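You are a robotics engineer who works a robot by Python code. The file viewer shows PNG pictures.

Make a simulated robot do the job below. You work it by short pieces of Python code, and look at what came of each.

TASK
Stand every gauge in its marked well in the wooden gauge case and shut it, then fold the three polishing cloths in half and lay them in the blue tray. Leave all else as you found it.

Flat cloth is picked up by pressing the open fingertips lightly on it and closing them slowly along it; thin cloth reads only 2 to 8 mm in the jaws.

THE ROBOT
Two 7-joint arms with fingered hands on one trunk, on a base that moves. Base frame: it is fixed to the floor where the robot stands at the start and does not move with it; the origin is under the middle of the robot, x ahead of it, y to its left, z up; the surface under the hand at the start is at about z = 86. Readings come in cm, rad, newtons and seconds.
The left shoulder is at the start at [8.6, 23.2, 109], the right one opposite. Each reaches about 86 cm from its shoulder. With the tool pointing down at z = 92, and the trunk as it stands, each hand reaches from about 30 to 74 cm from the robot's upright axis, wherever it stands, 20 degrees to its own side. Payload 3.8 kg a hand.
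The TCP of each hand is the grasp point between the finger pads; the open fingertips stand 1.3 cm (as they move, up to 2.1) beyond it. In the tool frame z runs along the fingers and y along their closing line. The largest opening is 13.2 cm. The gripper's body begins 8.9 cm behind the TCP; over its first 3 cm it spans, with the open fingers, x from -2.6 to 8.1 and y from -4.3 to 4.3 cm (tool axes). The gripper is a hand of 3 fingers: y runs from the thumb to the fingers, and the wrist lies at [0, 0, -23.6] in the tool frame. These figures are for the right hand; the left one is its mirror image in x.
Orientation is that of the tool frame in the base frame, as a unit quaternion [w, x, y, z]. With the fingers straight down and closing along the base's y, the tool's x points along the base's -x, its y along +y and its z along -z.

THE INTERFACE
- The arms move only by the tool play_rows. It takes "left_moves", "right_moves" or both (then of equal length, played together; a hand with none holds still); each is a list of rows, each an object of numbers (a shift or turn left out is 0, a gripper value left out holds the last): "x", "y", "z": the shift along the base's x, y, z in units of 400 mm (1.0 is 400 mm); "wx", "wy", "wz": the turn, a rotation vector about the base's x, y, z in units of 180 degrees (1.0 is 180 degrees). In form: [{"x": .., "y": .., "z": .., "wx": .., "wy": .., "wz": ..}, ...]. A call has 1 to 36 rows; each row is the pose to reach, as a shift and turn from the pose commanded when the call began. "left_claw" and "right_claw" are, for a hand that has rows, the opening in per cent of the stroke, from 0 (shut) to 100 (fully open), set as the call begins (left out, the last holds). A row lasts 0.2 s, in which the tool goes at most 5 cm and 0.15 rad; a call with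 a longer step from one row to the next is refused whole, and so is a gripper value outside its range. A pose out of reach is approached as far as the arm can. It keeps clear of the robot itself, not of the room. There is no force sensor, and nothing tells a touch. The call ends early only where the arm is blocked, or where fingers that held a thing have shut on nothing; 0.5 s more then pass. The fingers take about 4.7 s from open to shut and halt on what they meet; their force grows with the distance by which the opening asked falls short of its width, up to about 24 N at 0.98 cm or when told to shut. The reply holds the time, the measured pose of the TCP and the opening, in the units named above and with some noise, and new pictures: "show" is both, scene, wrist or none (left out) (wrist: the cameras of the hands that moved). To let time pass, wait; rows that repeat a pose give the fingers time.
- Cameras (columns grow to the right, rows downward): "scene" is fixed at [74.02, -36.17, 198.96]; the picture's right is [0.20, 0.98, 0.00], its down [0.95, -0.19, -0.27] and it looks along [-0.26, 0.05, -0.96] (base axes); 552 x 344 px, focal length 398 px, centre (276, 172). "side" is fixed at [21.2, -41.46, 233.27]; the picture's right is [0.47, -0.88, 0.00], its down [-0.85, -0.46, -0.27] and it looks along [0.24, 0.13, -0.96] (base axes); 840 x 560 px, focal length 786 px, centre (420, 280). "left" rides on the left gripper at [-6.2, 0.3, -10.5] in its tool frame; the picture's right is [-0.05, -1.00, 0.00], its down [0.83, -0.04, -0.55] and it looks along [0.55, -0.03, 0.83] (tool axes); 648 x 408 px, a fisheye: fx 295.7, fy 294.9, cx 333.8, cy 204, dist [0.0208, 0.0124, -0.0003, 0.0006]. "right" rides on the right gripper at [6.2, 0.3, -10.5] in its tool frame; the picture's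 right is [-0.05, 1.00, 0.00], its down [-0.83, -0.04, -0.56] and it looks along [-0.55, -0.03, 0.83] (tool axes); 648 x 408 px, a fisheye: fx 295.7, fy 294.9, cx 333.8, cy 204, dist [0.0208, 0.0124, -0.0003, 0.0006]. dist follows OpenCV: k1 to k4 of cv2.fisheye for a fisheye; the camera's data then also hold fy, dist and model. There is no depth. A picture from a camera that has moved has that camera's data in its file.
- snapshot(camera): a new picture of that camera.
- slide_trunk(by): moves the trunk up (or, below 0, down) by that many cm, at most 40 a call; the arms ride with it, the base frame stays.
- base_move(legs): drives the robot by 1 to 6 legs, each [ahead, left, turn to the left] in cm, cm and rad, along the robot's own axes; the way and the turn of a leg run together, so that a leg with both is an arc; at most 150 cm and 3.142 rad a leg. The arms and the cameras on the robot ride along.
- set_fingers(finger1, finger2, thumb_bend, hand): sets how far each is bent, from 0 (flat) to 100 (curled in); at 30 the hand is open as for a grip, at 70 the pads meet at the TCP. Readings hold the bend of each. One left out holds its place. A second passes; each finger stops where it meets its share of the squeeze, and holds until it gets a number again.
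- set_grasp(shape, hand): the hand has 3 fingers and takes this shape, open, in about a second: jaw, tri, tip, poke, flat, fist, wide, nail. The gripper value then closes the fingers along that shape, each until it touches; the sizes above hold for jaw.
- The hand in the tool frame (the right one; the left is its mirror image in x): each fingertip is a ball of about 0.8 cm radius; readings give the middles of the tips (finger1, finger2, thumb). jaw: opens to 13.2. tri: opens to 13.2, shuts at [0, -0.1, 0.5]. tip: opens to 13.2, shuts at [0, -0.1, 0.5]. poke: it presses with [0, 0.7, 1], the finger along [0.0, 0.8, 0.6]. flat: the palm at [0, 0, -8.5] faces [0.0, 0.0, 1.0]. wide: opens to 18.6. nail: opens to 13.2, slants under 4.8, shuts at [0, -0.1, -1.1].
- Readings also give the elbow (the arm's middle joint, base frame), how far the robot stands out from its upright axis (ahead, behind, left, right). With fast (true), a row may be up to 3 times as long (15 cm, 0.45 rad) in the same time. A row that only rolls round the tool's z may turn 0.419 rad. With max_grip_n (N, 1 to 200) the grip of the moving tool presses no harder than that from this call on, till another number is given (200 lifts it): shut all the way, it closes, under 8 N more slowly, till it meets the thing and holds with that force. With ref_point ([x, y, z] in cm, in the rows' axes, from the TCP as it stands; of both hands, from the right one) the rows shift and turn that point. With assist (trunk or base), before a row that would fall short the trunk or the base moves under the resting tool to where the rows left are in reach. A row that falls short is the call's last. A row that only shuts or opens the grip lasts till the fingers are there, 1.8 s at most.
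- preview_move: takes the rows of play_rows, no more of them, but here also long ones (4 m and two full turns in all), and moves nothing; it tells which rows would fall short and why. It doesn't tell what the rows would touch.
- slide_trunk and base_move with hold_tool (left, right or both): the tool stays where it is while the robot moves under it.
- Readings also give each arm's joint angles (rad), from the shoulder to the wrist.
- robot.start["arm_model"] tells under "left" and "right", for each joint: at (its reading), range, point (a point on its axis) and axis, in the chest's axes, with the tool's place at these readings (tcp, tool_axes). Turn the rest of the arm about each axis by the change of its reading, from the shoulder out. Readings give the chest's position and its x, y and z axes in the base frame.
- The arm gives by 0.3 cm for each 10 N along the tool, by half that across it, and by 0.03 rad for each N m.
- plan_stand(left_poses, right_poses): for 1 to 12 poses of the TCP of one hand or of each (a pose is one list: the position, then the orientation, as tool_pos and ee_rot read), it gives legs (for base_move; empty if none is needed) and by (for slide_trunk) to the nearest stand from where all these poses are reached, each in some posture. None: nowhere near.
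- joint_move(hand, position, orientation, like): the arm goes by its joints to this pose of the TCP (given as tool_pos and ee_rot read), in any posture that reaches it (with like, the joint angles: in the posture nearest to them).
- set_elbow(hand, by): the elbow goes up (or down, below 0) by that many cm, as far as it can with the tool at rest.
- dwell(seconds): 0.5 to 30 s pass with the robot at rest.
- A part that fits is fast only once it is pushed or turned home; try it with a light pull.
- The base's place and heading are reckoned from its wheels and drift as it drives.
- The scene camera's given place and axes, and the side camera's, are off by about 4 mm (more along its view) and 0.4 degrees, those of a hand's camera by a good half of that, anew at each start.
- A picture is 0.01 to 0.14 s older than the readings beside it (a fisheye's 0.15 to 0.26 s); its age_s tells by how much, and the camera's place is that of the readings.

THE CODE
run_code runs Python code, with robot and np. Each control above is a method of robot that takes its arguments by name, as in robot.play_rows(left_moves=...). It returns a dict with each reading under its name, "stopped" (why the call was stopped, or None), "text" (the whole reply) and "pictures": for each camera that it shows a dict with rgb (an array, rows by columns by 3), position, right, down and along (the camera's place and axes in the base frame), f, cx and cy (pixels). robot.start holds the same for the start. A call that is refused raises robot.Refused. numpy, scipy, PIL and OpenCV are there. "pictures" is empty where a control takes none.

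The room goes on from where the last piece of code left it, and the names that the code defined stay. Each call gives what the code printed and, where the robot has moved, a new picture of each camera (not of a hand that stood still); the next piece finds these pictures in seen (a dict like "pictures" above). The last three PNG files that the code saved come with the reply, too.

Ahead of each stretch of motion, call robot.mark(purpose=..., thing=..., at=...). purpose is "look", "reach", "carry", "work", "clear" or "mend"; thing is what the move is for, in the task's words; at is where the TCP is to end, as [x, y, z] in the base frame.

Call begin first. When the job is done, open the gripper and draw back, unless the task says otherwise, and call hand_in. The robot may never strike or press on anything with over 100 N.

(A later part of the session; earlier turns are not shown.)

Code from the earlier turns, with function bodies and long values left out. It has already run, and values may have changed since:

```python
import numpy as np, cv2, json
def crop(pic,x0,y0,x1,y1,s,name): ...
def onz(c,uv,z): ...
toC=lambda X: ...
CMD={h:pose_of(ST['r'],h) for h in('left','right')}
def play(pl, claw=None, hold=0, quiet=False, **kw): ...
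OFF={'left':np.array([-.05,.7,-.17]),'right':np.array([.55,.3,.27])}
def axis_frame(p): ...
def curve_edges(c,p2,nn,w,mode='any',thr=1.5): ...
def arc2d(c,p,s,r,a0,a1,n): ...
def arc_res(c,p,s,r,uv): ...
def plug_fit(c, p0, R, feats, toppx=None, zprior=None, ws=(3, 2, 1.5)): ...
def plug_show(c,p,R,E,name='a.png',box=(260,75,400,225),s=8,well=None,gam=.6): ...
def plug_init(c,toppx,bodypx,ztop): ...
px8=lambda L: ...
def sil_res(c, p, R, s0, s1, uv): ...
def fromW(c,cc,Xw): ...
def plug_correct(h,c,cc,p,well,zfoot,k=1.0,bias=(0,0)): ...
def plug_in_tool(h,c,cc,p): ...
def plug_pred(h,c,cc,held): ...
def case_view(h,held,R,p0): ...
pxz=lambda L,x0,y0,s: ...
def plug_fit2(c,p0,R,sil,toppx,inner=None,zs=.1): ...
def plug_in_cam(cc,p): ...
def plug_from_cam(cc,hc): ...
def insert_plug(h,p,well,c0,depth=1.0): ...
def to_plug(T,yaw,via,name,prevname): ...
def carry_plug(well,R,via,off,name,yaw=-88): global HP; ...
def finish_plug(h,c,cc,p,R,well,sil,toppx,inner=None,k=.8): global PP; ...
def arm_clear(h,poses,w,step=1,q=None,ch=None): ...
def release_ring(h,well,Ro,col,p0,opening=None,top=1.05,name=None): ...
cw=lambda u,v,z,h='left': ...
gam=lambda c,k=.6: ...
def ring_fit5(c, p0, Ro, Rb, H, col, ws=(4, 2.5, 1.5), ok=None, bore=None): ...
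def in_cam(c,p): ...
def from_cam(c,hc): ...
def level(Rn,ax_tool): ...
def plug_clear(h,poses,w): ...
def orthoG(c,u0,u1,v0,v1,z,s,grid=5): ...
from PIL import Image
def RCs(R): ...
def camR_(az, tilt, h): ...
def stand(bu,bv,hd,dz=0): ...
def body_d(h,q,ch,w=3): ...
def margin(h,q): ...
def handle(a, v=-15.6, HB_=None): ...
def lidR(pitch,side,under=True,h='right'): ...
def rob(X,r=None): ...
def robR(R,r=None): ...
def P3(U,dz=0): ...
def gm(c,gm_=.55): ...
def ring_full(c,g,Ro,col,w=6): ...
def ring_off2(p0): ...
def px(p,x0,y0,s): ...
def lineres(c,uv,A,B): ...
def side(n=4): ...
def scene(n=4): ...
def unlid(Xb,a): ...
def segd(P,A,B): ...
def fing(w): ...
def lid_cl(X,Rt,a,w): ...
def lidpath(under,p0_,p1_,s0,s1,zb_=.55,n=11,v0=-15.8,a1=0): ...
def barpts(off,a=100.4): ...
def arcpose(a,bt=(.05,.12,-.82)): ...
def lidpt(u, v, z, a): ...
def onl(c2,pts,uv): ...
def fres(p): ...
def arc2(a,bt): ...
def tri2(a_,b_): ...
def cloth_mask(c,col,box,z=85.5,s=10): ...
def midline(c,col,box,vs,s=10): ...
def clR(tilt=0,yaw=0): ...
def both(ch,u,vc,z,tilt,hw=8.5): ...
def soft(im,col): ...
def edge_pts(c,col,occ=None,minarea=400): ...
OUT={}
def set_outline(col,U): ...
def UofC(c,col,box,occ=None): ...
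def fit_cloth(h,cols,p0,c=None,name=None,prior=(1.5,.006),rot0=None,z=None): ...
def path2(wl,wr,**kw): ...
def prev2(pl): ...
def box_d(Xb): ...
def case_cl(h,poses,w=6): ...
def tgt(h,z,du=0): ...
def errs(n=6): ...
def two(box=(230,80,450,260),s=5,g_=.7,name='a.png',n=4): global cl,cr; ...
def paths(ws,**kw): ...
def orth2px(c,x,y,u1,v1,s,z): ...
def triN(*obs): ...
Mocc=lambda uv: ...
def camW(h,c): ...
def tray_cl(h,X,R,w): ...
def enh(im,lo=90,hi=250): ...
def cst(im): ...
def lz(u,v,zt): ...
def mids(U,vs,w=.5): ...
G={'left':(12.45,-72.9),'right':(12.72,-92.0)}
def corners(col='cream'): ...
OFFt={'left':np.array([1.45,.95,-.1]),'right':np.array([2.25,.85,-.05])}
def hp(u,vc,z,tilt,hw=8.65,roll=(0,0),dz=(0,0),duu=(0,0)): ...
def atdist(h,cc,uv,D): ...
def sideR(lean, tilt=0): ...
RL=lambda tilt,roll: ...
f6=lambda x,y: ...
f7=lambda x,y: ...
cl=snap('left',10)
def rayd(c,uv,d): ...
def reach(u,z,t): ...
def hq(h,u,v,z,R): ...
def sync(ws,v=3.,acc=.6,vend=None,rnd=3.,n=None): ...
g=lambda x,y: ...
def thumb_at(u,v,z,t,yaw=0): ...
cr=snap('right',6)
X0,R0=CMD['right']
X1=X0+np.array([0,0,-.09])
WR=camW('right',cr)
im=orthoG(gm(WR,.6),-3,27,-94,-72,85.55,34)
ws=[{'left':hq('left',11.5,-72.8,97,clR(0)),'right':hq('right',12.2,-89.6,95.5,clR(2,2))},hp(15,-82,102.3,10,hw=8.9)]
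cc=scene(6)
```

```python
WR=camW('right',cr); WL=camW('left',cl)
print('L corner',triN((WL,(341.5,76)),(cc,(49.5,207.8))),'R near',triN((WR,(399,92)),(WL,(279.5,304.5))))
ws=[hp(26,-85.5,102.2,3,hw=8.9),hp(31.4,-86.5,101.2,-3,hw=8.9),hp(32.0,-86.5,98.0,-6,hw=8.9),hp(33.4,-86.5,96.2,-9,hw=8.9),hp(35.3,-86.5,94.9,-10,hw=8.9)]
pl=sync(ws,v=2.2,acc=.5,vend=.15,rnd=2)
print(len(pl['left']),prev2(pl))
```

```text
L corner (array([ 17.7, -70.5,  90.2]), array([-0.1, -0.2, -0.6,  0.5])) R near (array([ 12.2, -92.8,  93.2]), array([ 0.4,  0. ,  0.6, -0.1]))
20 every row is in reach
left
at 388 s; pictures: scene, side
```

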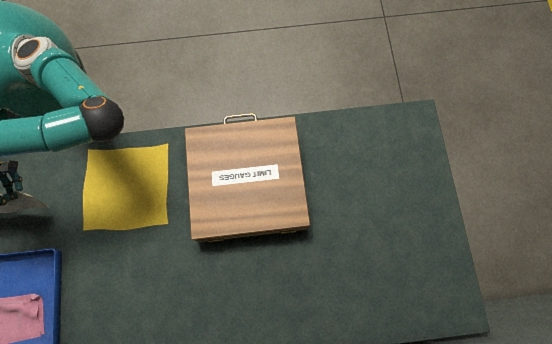

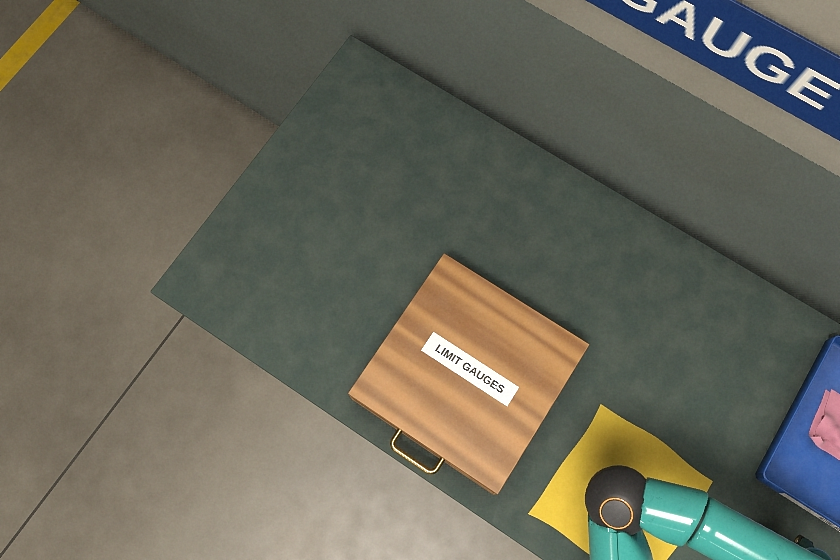

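```python
dz=(.6,-.6)
ws=[hp(26,-85.5,102.1,2,hw=8.9,dz=(.3,-.3)),hp(31.2,-86.5,101.2,-5,hw=8.9,dz=dz),hp(31.8,-86.5,97.6,-9,hw=8.9,dz=dz),hp(34.0,-86.5,96.1,-10,hw=8.9,dz=dz),hp(36.2,-86.5,94.6,-10,hw=8.9,dz=dz)]
pl=sync(ws,v=2.2,acc=.5,vend=.12,rnd=1.6)
print(len(pl['left']),prev2(pl))
robot.mark(purpose='carry',thing='cream polishing cloth',at=[float(x) for x in ws[-1]['right'][0]])
r=play(pl)
OFF['left']=OFFt['left'].copy(); OFF['right']=OFFt['right'].copy()
two((230,30,450,230),4.5,.65,'a.png',6); cc=scene(6); crop(gm(cc,.7),0,225,80,305,10,'b.png')
```

```text
22 every row is in reach
left 
t=392.3 stop=None base=[-1.44, -107.03, -0.07] chest=[2.42, -107.2, 107.35]
 left pos [59.5, -103.23, 95.33] w 0.14 q [2.17, 0.61, -1.34, 0.83, -1.32, 1.83, 0.71] elb [40.51, -85.02, 114.4]
 right pos [57.03, -120.77, 94.06] w 0.54 q [2.2, 0.73, -1.5, 1.01, -1.19, 1.72, 0.78] elb [36.18, -137.81, 115.68]
  err [ 0.01 -0.07 -0.01] [-0.09  0.08  0.04] tips [[-1.22, 0.87, 0.25], [1.16, 0.21, 0.57], [-0.01, -0.88, 0.37]]
  err [-0.05 -0.05  0.03] [ 0.06 -0.42  0.11] tips [[1.15, 0.41, 0.23], [-1.23, -0.26, 0.46], [-0.03, -1.05, 0.15]]
at 392 s; pictures: scene, right, left, side, a.png, b.png
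```

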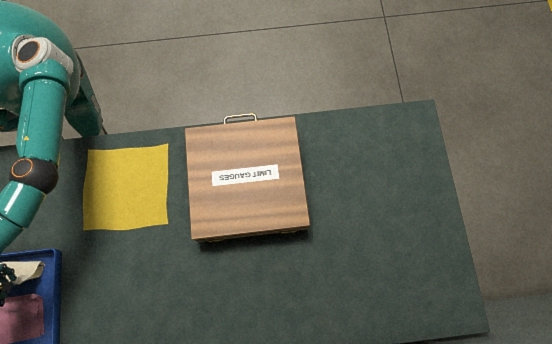

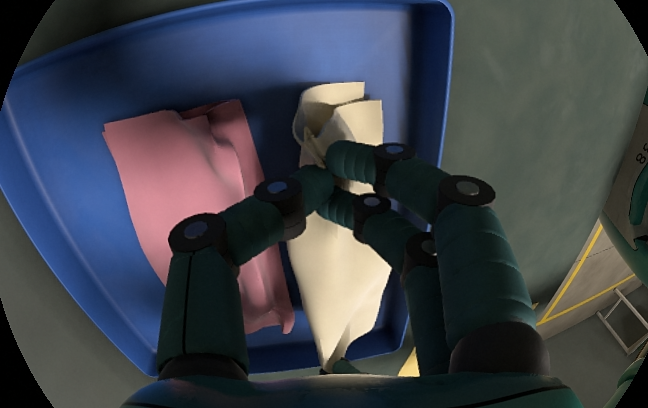

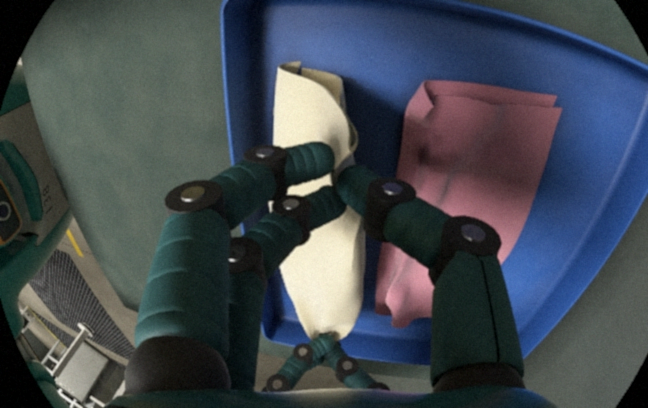

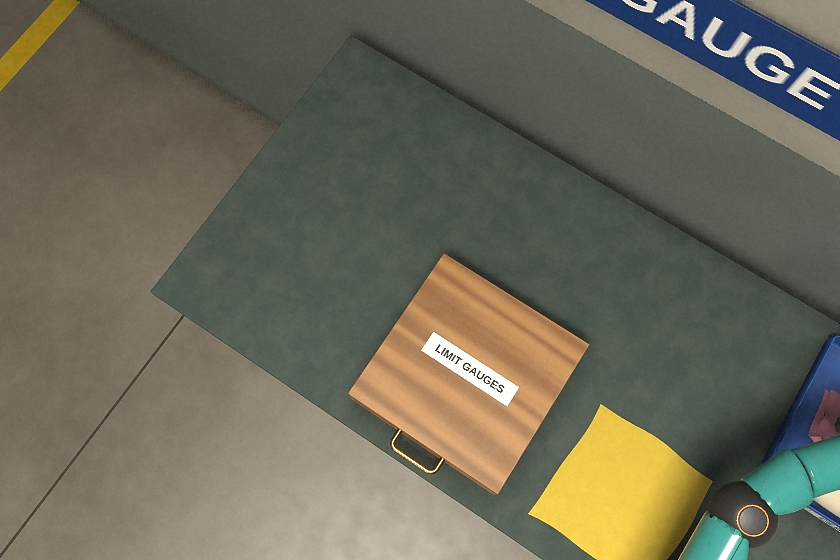

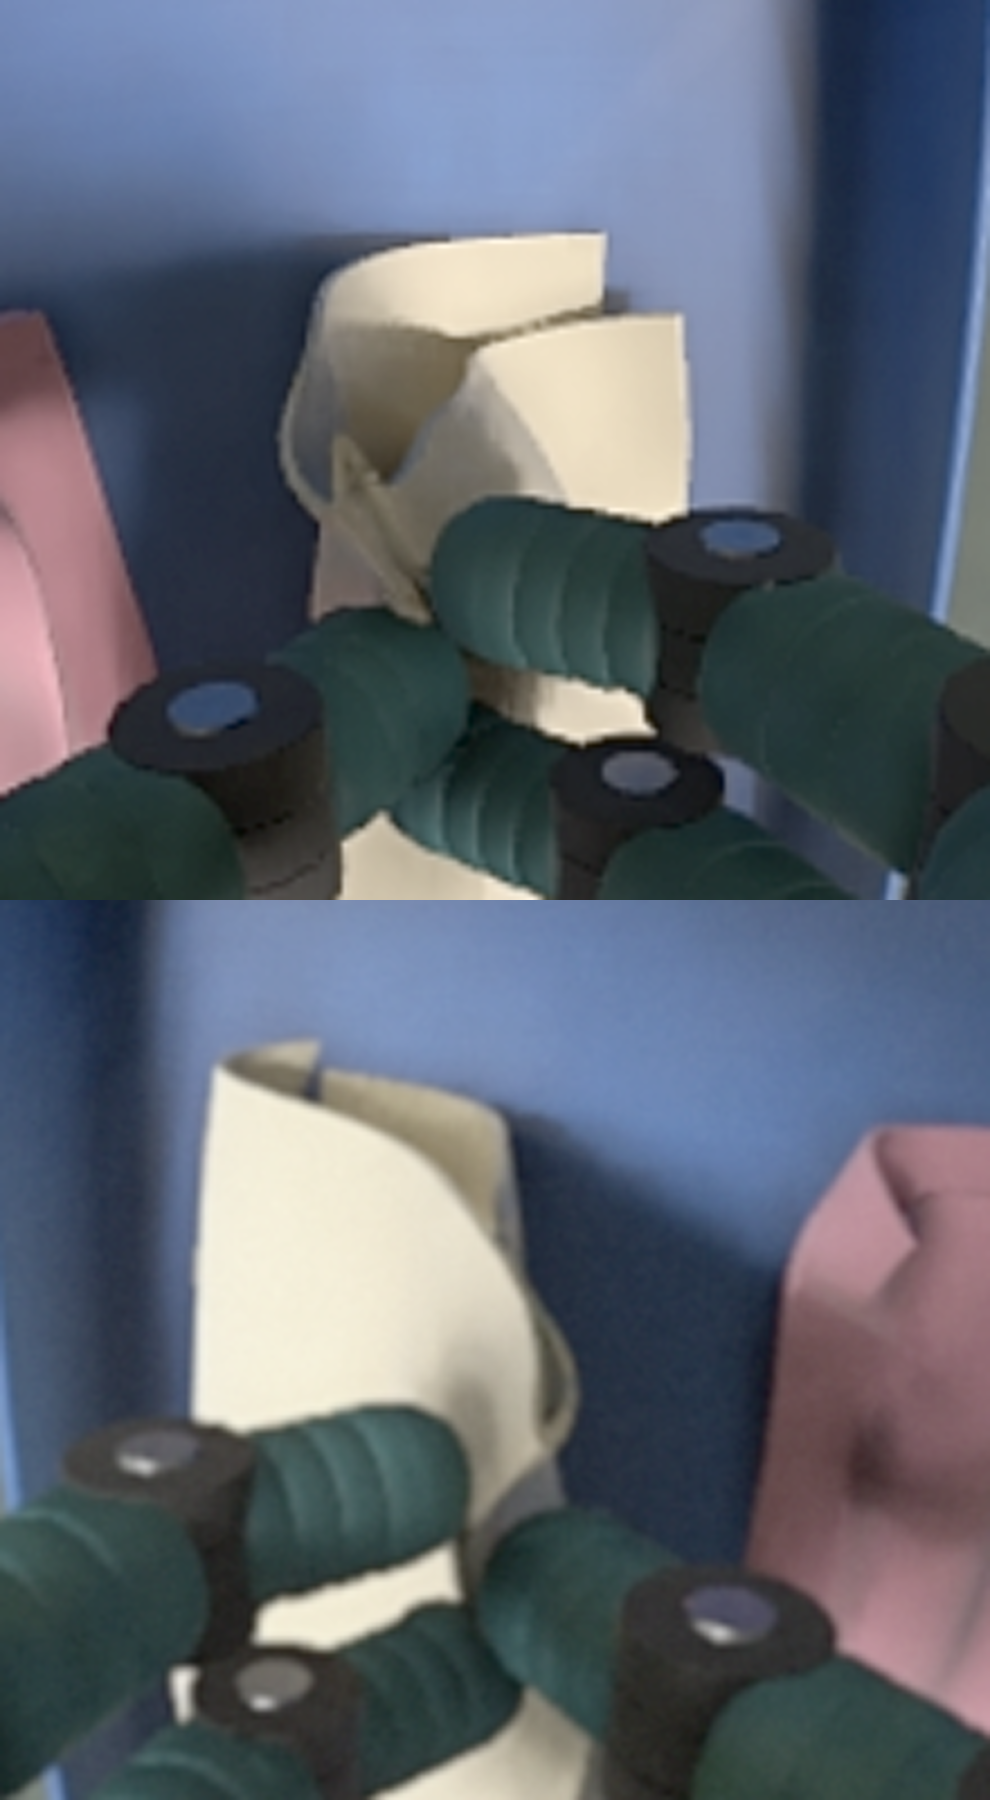

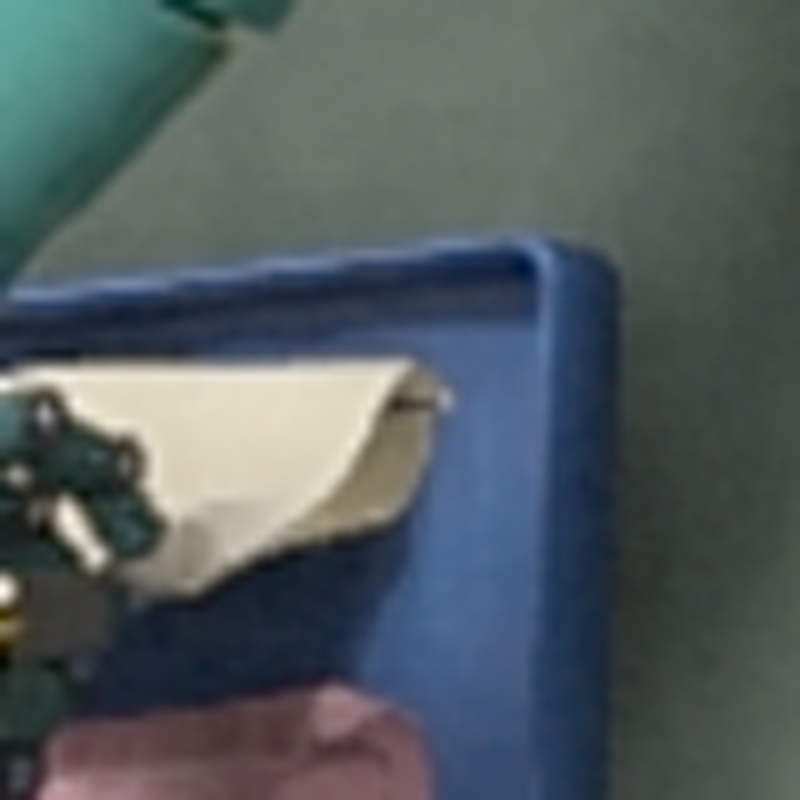

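```python
WR=camW('right',cr); WL=camW('left',cl)
print('R corners',toC(onz(WR,(364.5,81.5),85.8)),toC(onz(WR,(381.5,99.5),86.1)))
print('L tip',triN((WL,(300.5,61)),(cc,(45,265.3))),'L bulge',triN((WL,(277.5,67.5)),(cc,(41,261))),'bottom corner',toC(onz(WL,(301,68),85.8)))
def hh(l,r_): return {'left':hq('left',*l[:3],clR(l[3])),'right':hq('right',*r_[:3],clR(r_[3]))}
ws=[hh((38.6,-77.6,95.9,-6),(37.8,-95.35,93.5,-7)),hh((40.8,-77.6,95.0,-3),(39.3,-95.35,92.8,-5))]
ws3=ws+[hh((42.6,-77.6,92.5,-2),(41,-95.35,91,-4)),hh((43.4,-77.6,89.8,-2),(41.8,-95.35,89.5,-4))]
print(prev2(sync(ws3)))
```

```text
R corners [ 32.61 -98.02  85.8 ] [ 31.55 -96.81  86.1 ]
L tip (array([ 32.3, -73.8,  85.5]), array([ 0.3, -0.1, -0.6, -1.2])) L bulge (array([ 31.2, -74.1,  87. ]), array([ 0.3, -0.1, -0.7, -1. ])) bottom corner [ 32.4  -74.26  85.8 ]
every row is in reach
left
at 392 s; pictures: scene, side
```

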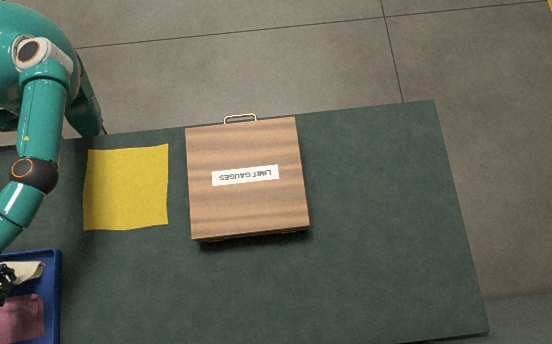

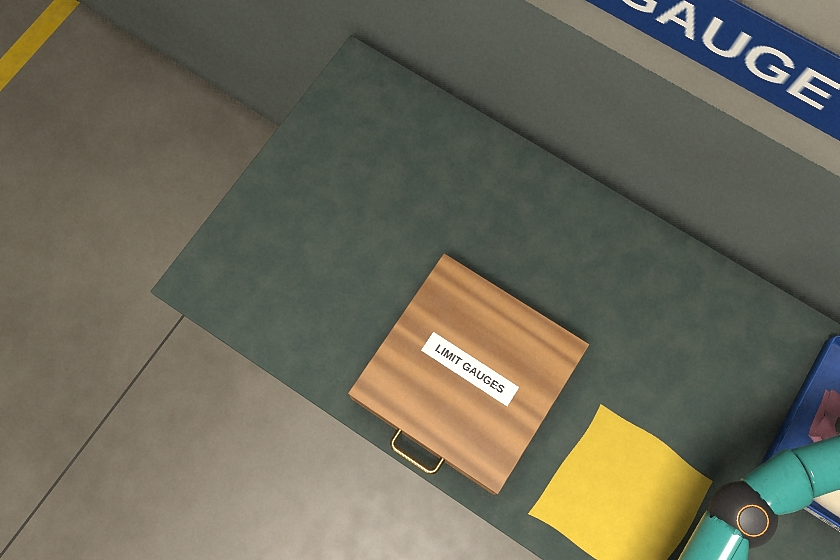

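```python
robot.mark(purpose='work',thing='cream polishing cloth',at=[float(x) for x in ws3[-1]['right'][0]])
r=play(sync(ws,v=1.4,acc=.5,rnd=1.5))
two((200,30,470,230),4,.65,'a.png',6); cc=scene(6); crop(gm(cc,.7),0,235,80,315,10,'b.png')
```

```text
t=393.9 stop=None base=[-1.44, -107.04, -0.07] chest=[2.42, -107.21, 107.35]
 left pos [64.02, -103.59, 95.12] w 0.14 q [2.19, 0.53, -1.37, 0.65, -1.4, 1.74, 0.59] elb [40.31, -87.69, 114.41]
 right pos [60.17, -120.98, 92.85] w 0.54 q [2.19, 0.68, -1.51, 0.92, -1.25, 1.66, 0.72] elb [36.59, -136.49, 115.01]
  err [ 0.01 -0.06  0.01] [-0.04  0.    0.05] tips [[-1.22, 0.87, 0.25], [1.16, 0.21, 0.57], [-0.01, -0.88, 0.37]]
  err [-0.01 -0.02  0.01] [-0.04  0.03  0.13] tips [[1.15, 0.41, 0.23], [-1.23, -0.26, 0.46], [-0.03, -1.05, 0.15]]
at 394 s; pictures: scene, right, left, side, a.png, b.png
```

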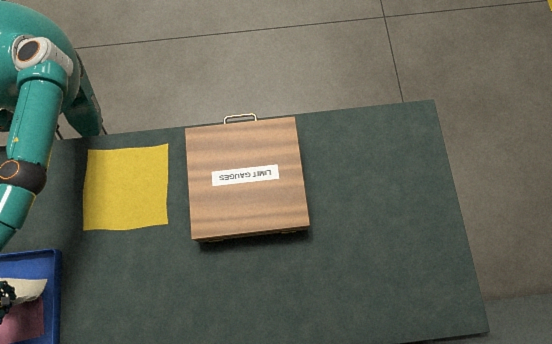

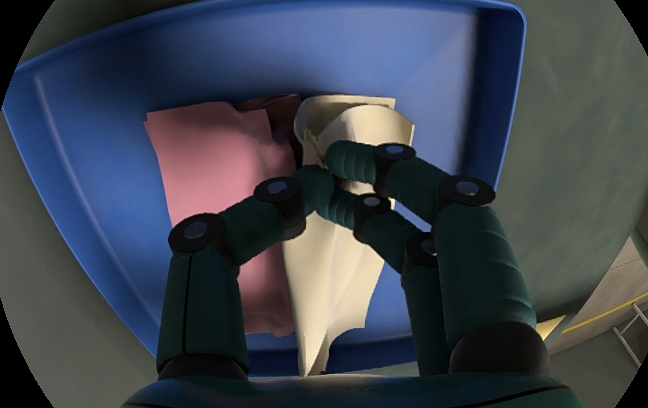

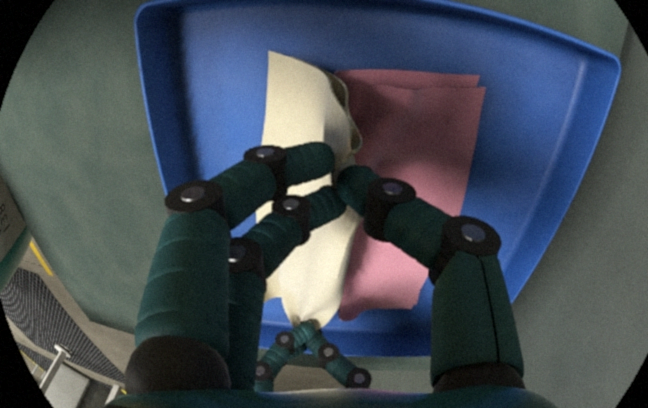

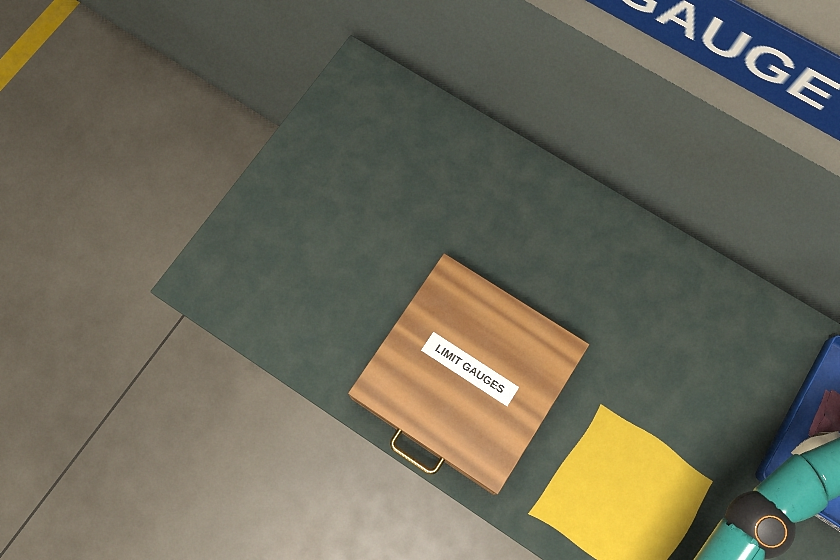

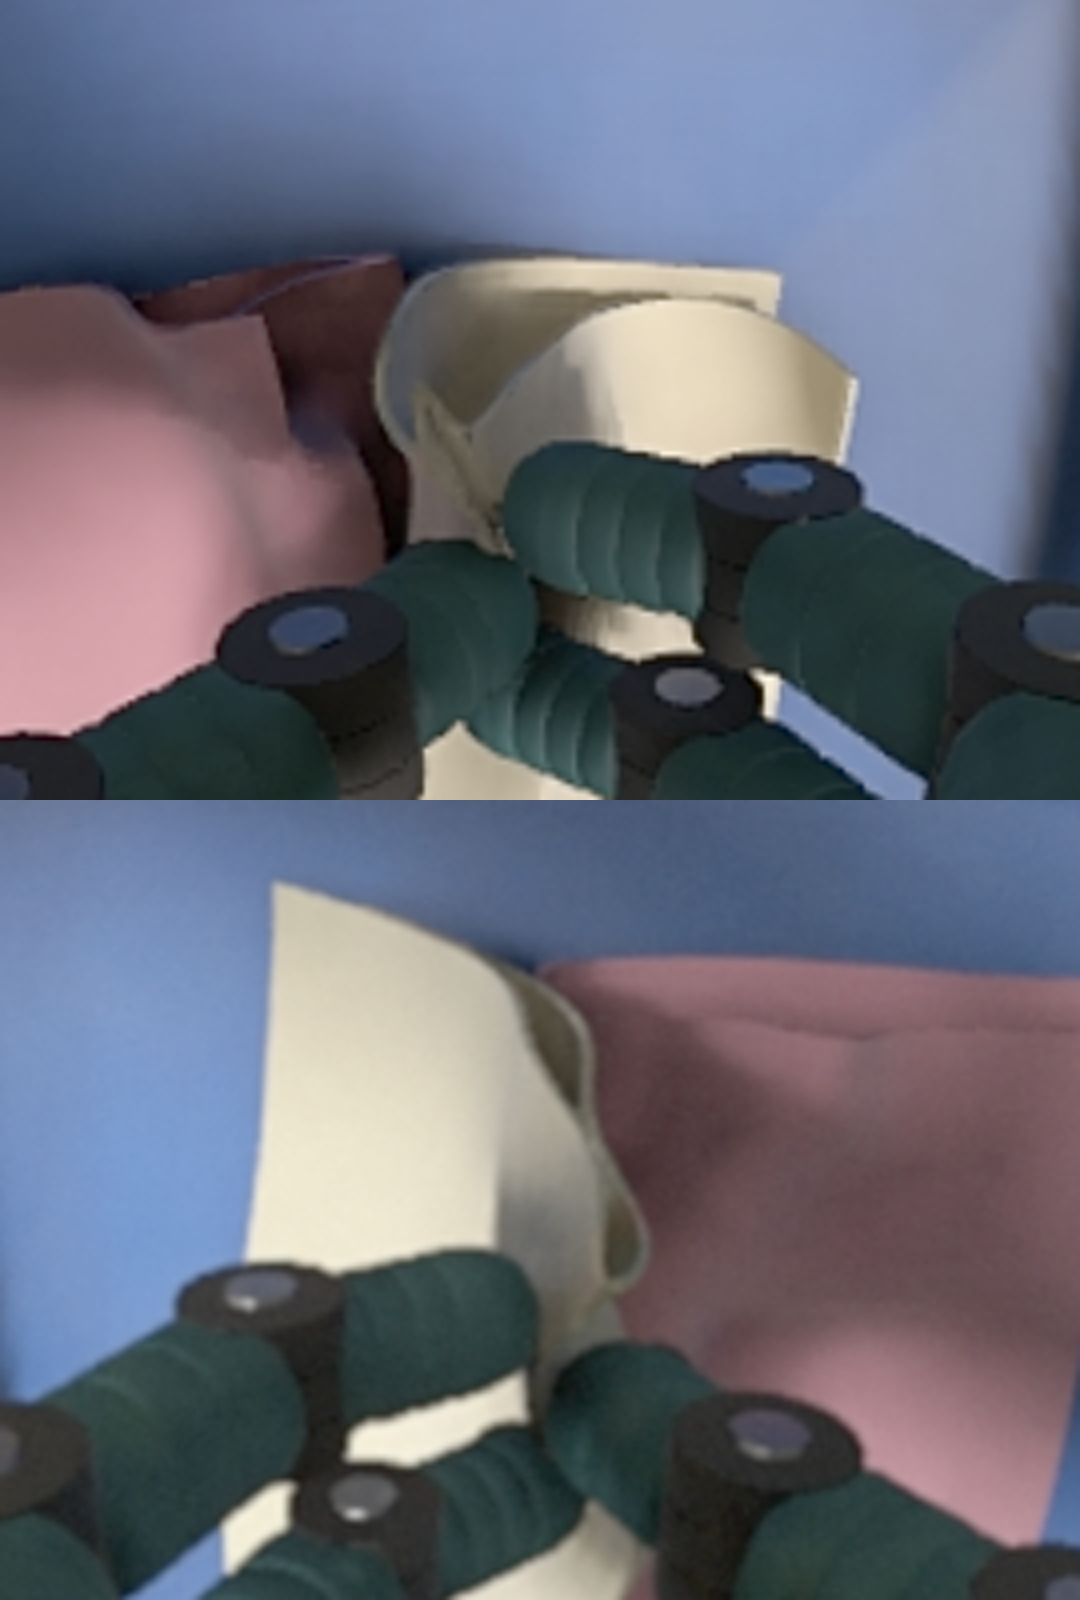

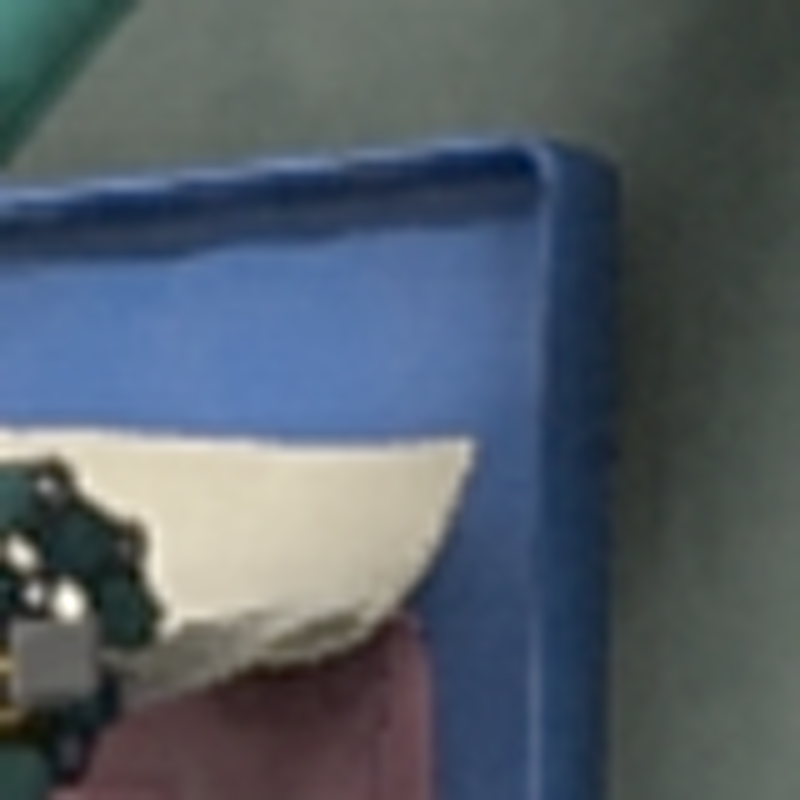

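```python
ws=[hh((41.4,-77.6,92.9,-4),(40.5,-95.35,91.6,-5)),hh((43.0,-77.6,91.0,-1),(42.2,-95.35,90.3,-3)),hh((44.7,-77.6,89.9,2.5),(43.8,-95.35,89.7,0))]
pl=sync(ws,v=1.3,acc=.5,rnd=1.5); print(prev2(pl))
r=play(pl)
two((170,30,500,260),3.3,.65,'a.png',6); cc=scene(6); crop(gm(cc,.7),0,245,80,325,10,'b.png')
```

```text
every row is in reach
left 
t=395.9 stop=None base=[-1.44, -107.04, -0.07] chest=[2.41, -107.21, 107.36]
 left pos [67.84, -103.89, 90.03] w 0.14 q [2.13, 0.45, -1.4, 0.5, -1.47, 1.59, 0.5] elb [40.41, -89.8, 111.6]
 right pos [64.64, -121.42, 89.77] w 0.54 q [2.15, 0.58, -1.53, 0.71, -1.32, 1.57, 0.6] elb [37.39, -133.6, 112.9]
  err [-0.03 -0.03  0.03] [-0.06 -0.09  0.05] tips [[-1.22, 0.87, 0.25], [1.16, 0.21, 0.57], [-0.01, -0.88, 0.37]]
  err [-0.04 -0.05  0.02] [-0.16  0.01  0.05] tips [[1.15, 0.41, 0.23], [-1.23, -0.26, 0.46], [-0.03, -1.05, 0.15]]
at 398 s; pictures: scene, right, left, side, a.png, b.png
```

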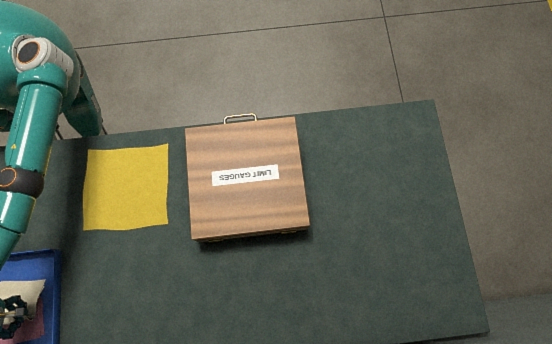

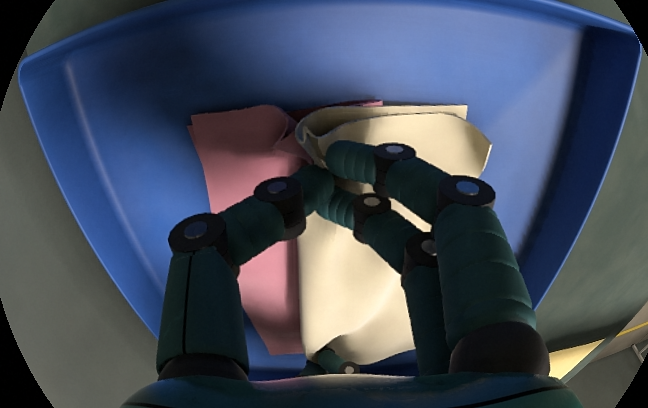

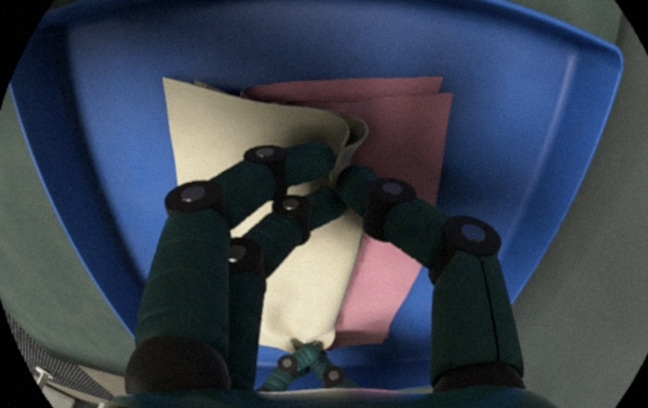

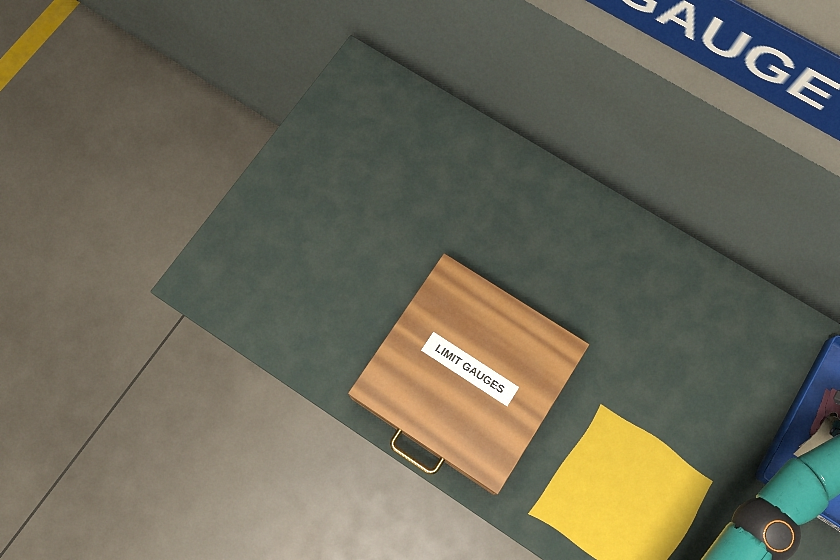

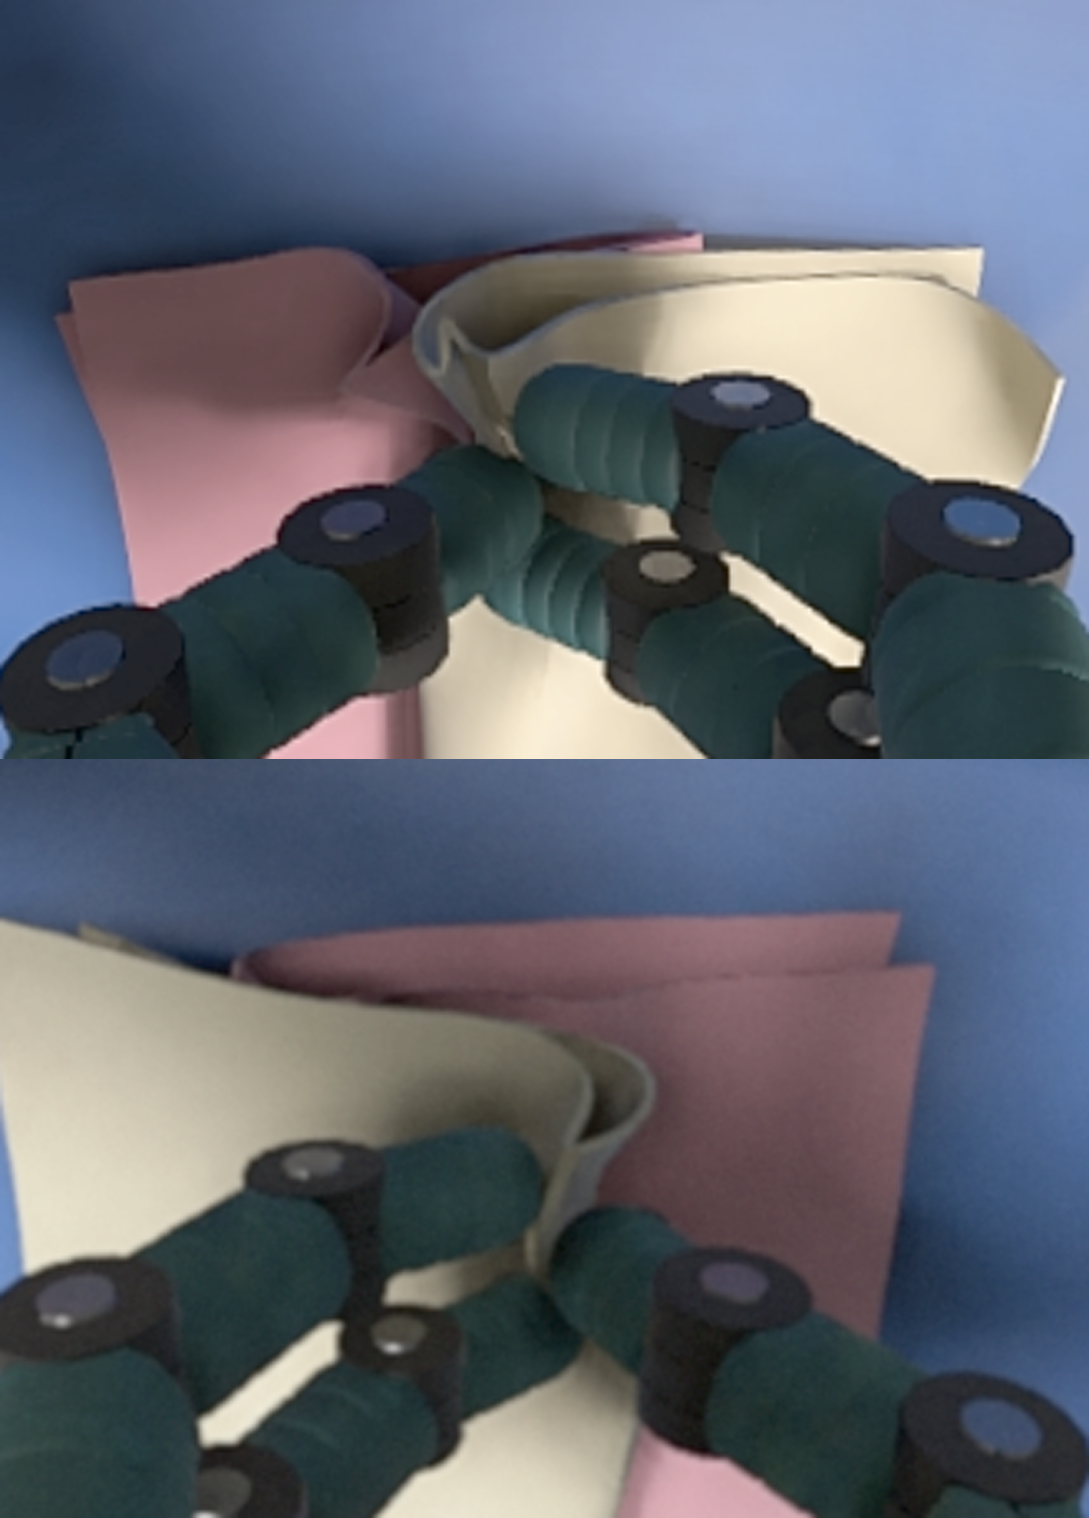

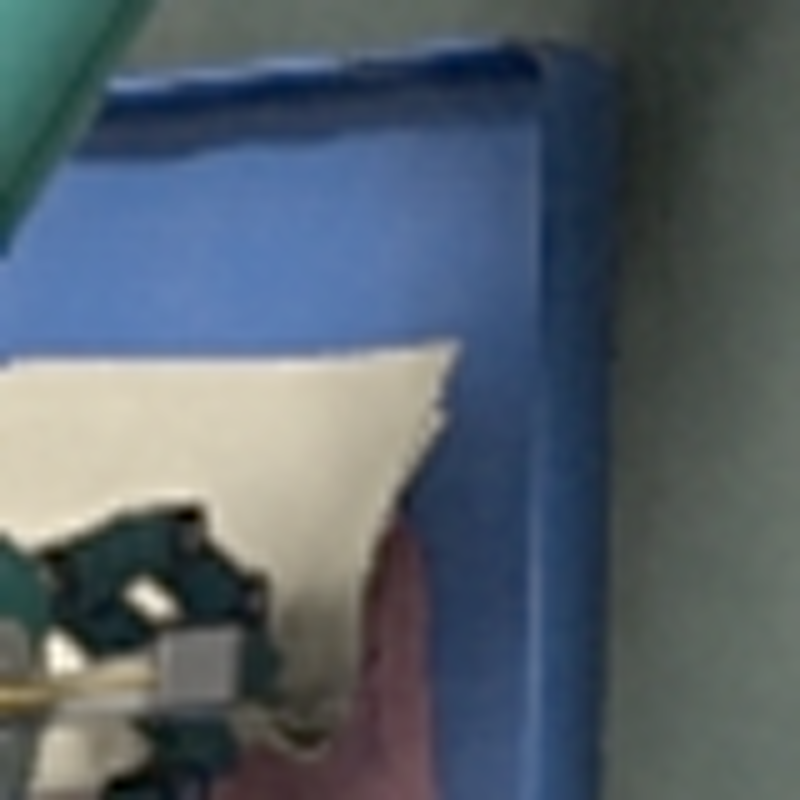

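```python
w1=[hh((45.9,-77.6,89.3,6),(45.0,-95.35,89.25,3))]
w2=[hh((48.3,-77.6,89.4,12),(47.4,-95.35,89.35,10))]
w3=[hh((49.2,-77.4,91.0,17),(48.3,-95.6,91.0,15)),hh((47.5,-76.5,95.5,20),(47,-96.2,95.5,20)),hh((43,-75.5,99,18),(43,-96,99,18))]
print(prev2(sync(w1+w2+w3,v=2)))
r=play(sync(w1,v=.8,acc=.5),quiet=True); print(r['left_tool_pos'][2]-CMD['left'][0][2],r['right_tool_pos'][2]-CMD['right'][0][2])
robot.mark(purpose='clear',thing='cream polishing cloth',at=[float(x) for x in w3[-1]['right'][0]])
pa=sync(w2,v=1,acc=5,n=7); sv=dict(CMD); CMD.update({h:pa[h][-1] for h in pa}); pb=sync(w3,v=2.4,acc=.6,rnd=2); CMD.update(sv)
r=play({h:pa[h]+pb[h] for h in pa},claw=3.6)
two((130,10,560,330),2.4,.7,'a.png',6); cc=scene(6); crop(gm(cc,.7),0,245,80,344,9,'b.png')
```

```text
every row is in reach
left 
-0.01999999999999602 0.030000000000001137
t=405.8 stop=None base=[-1.44, -107.03, -0.07] chest=[2.41, -107.21, 107.3]
 left pos [66.34, -101.66, 99.13] w 3.68 q [2.23, 0.82, -1.4, 1.2, -1.56, 1.48, 0.86] elb [39.3, -78.81, 117.39]
 right pos [63.84, -121.98, 99.08] w 3.54 q [2.32, 0.87, -1.57, 1.26, -1.45, 1.4, 0.92] elb [33.99, -141.11, 119.8]
  err [-0.01 -0.04  0.03] [ 0.01 -0.33 -0.  ] tips [[-1.24, 2.56, 0.52], [1.26, 2.57, 0.51], [0.03, -2.73, 0.43]]
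  err [ 0.01 -0.03  0.03] [ 0.1  -0.25  0.01] tips [[1.24, 2.55, 0.63], [-1.16, 2.58, 0.52], [0.07, -2.71, 0.39]]
at 406 s; pictures: scene, right, left, side, a.png, b.png
```

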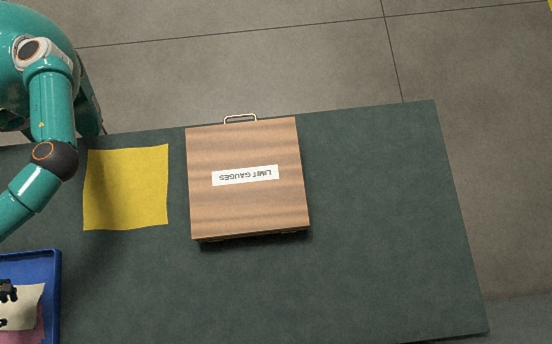

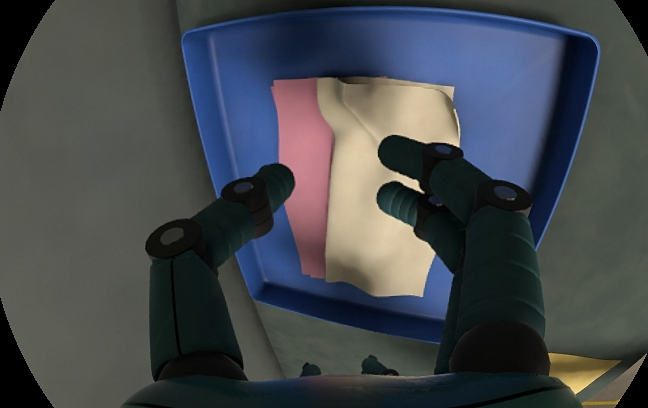

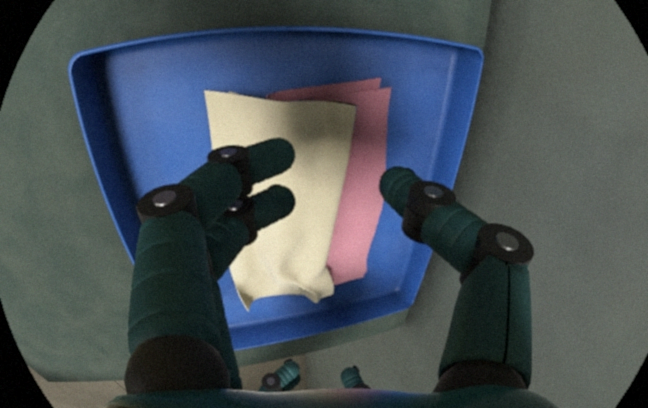

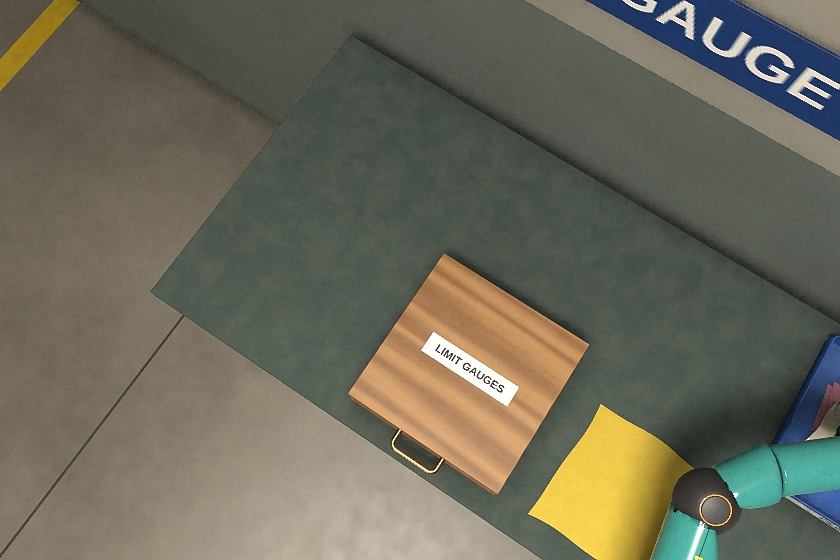

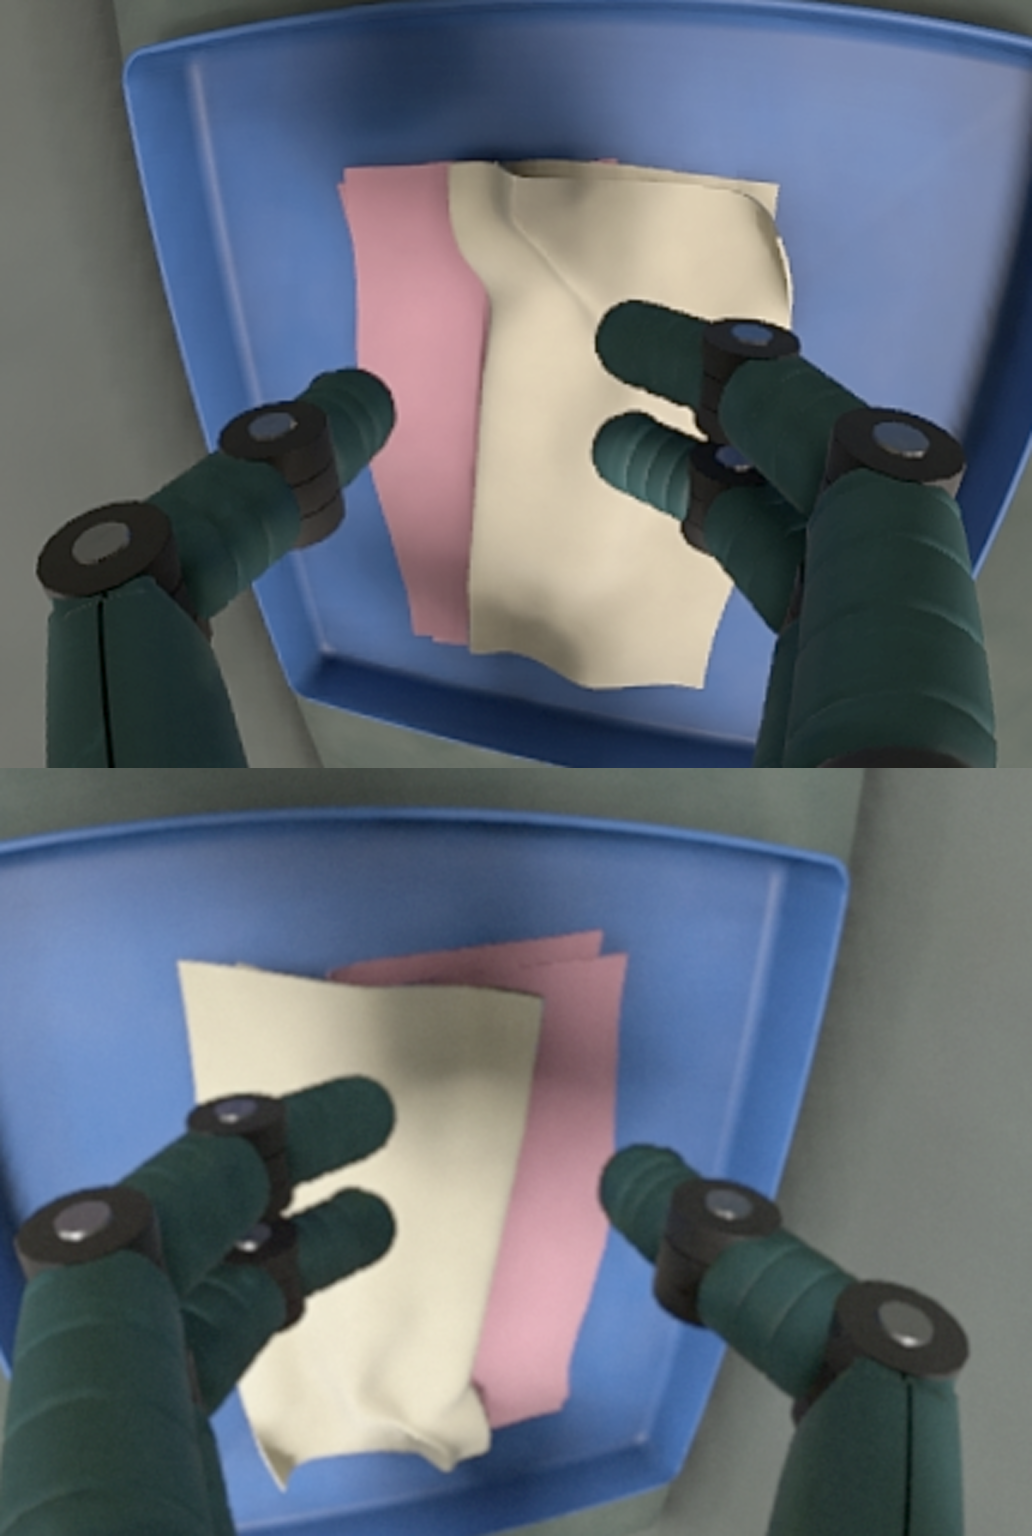

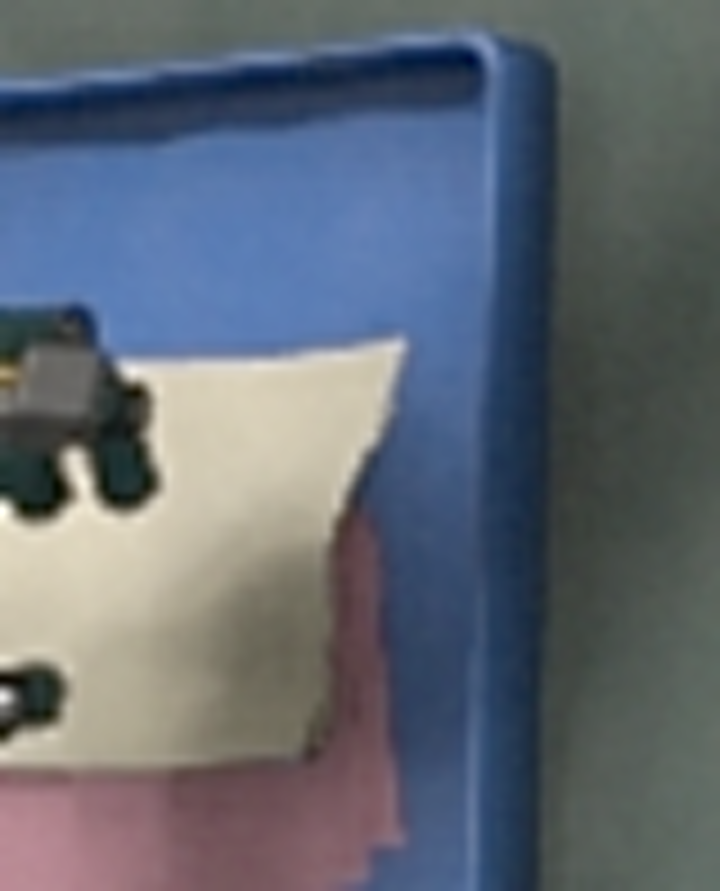

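```python
WR=camW('right',cr); WL=camW('left',cl)
a=orthoG(gm(WR,.75),28,61,-105,-68,86.2,18); b=orthoG(gm(WL,.75),28,61,-105,-68,86.2,18); Image.fromarray(np.hstack([b,a])).save('a.png')
crop(gm(cr,.7),400,70,490,160,10,'b.png'); crop(gm(cl,.75),220,250,350,330,8,'c.png')
print('curl',triN((WL,(249,310.5)),(WR,(460,130))))
print('Ltop',triN((WL,(204.5,90.5)),(WR,(423,296))),'Lfold',triN((WL,(356,105)),(WR,(326,281))))
print('R ridge',triN((WL,(317,302)),(WR,(344,84))))
print(OUT['yellow'][0].shape, cv2.minAreaRect(OUT['yellow'][0].astype(np.float32)), G)
```

```text
curl (array([ 37.5, -95.7,  89.4]), array([-5.2,  1.5, -3.4, -0.4]))
Ltop (array([ 37.3, -73.8,  85.8]), array([-0.2,  0. , -0.2, -0.1])) Lfold (array([ 48.9, -75.2,  87.5]), array([-0.2, -0. , -0.2,  0. ]))
R ridge (array([ 45.8, -98. ,  88.2]), array([-2.5, -0. , -1.5,  0.1]))
(1440, 2) ((12.716785430908203, -51.153385162353516), (24.770633697509766, 25.12444496154785), 87.40643310546875) {'left': (12.45, -72.9), 'right': (12.72, -92.0)}
at 406 s; pictures: a.png, b.png, c.png
```

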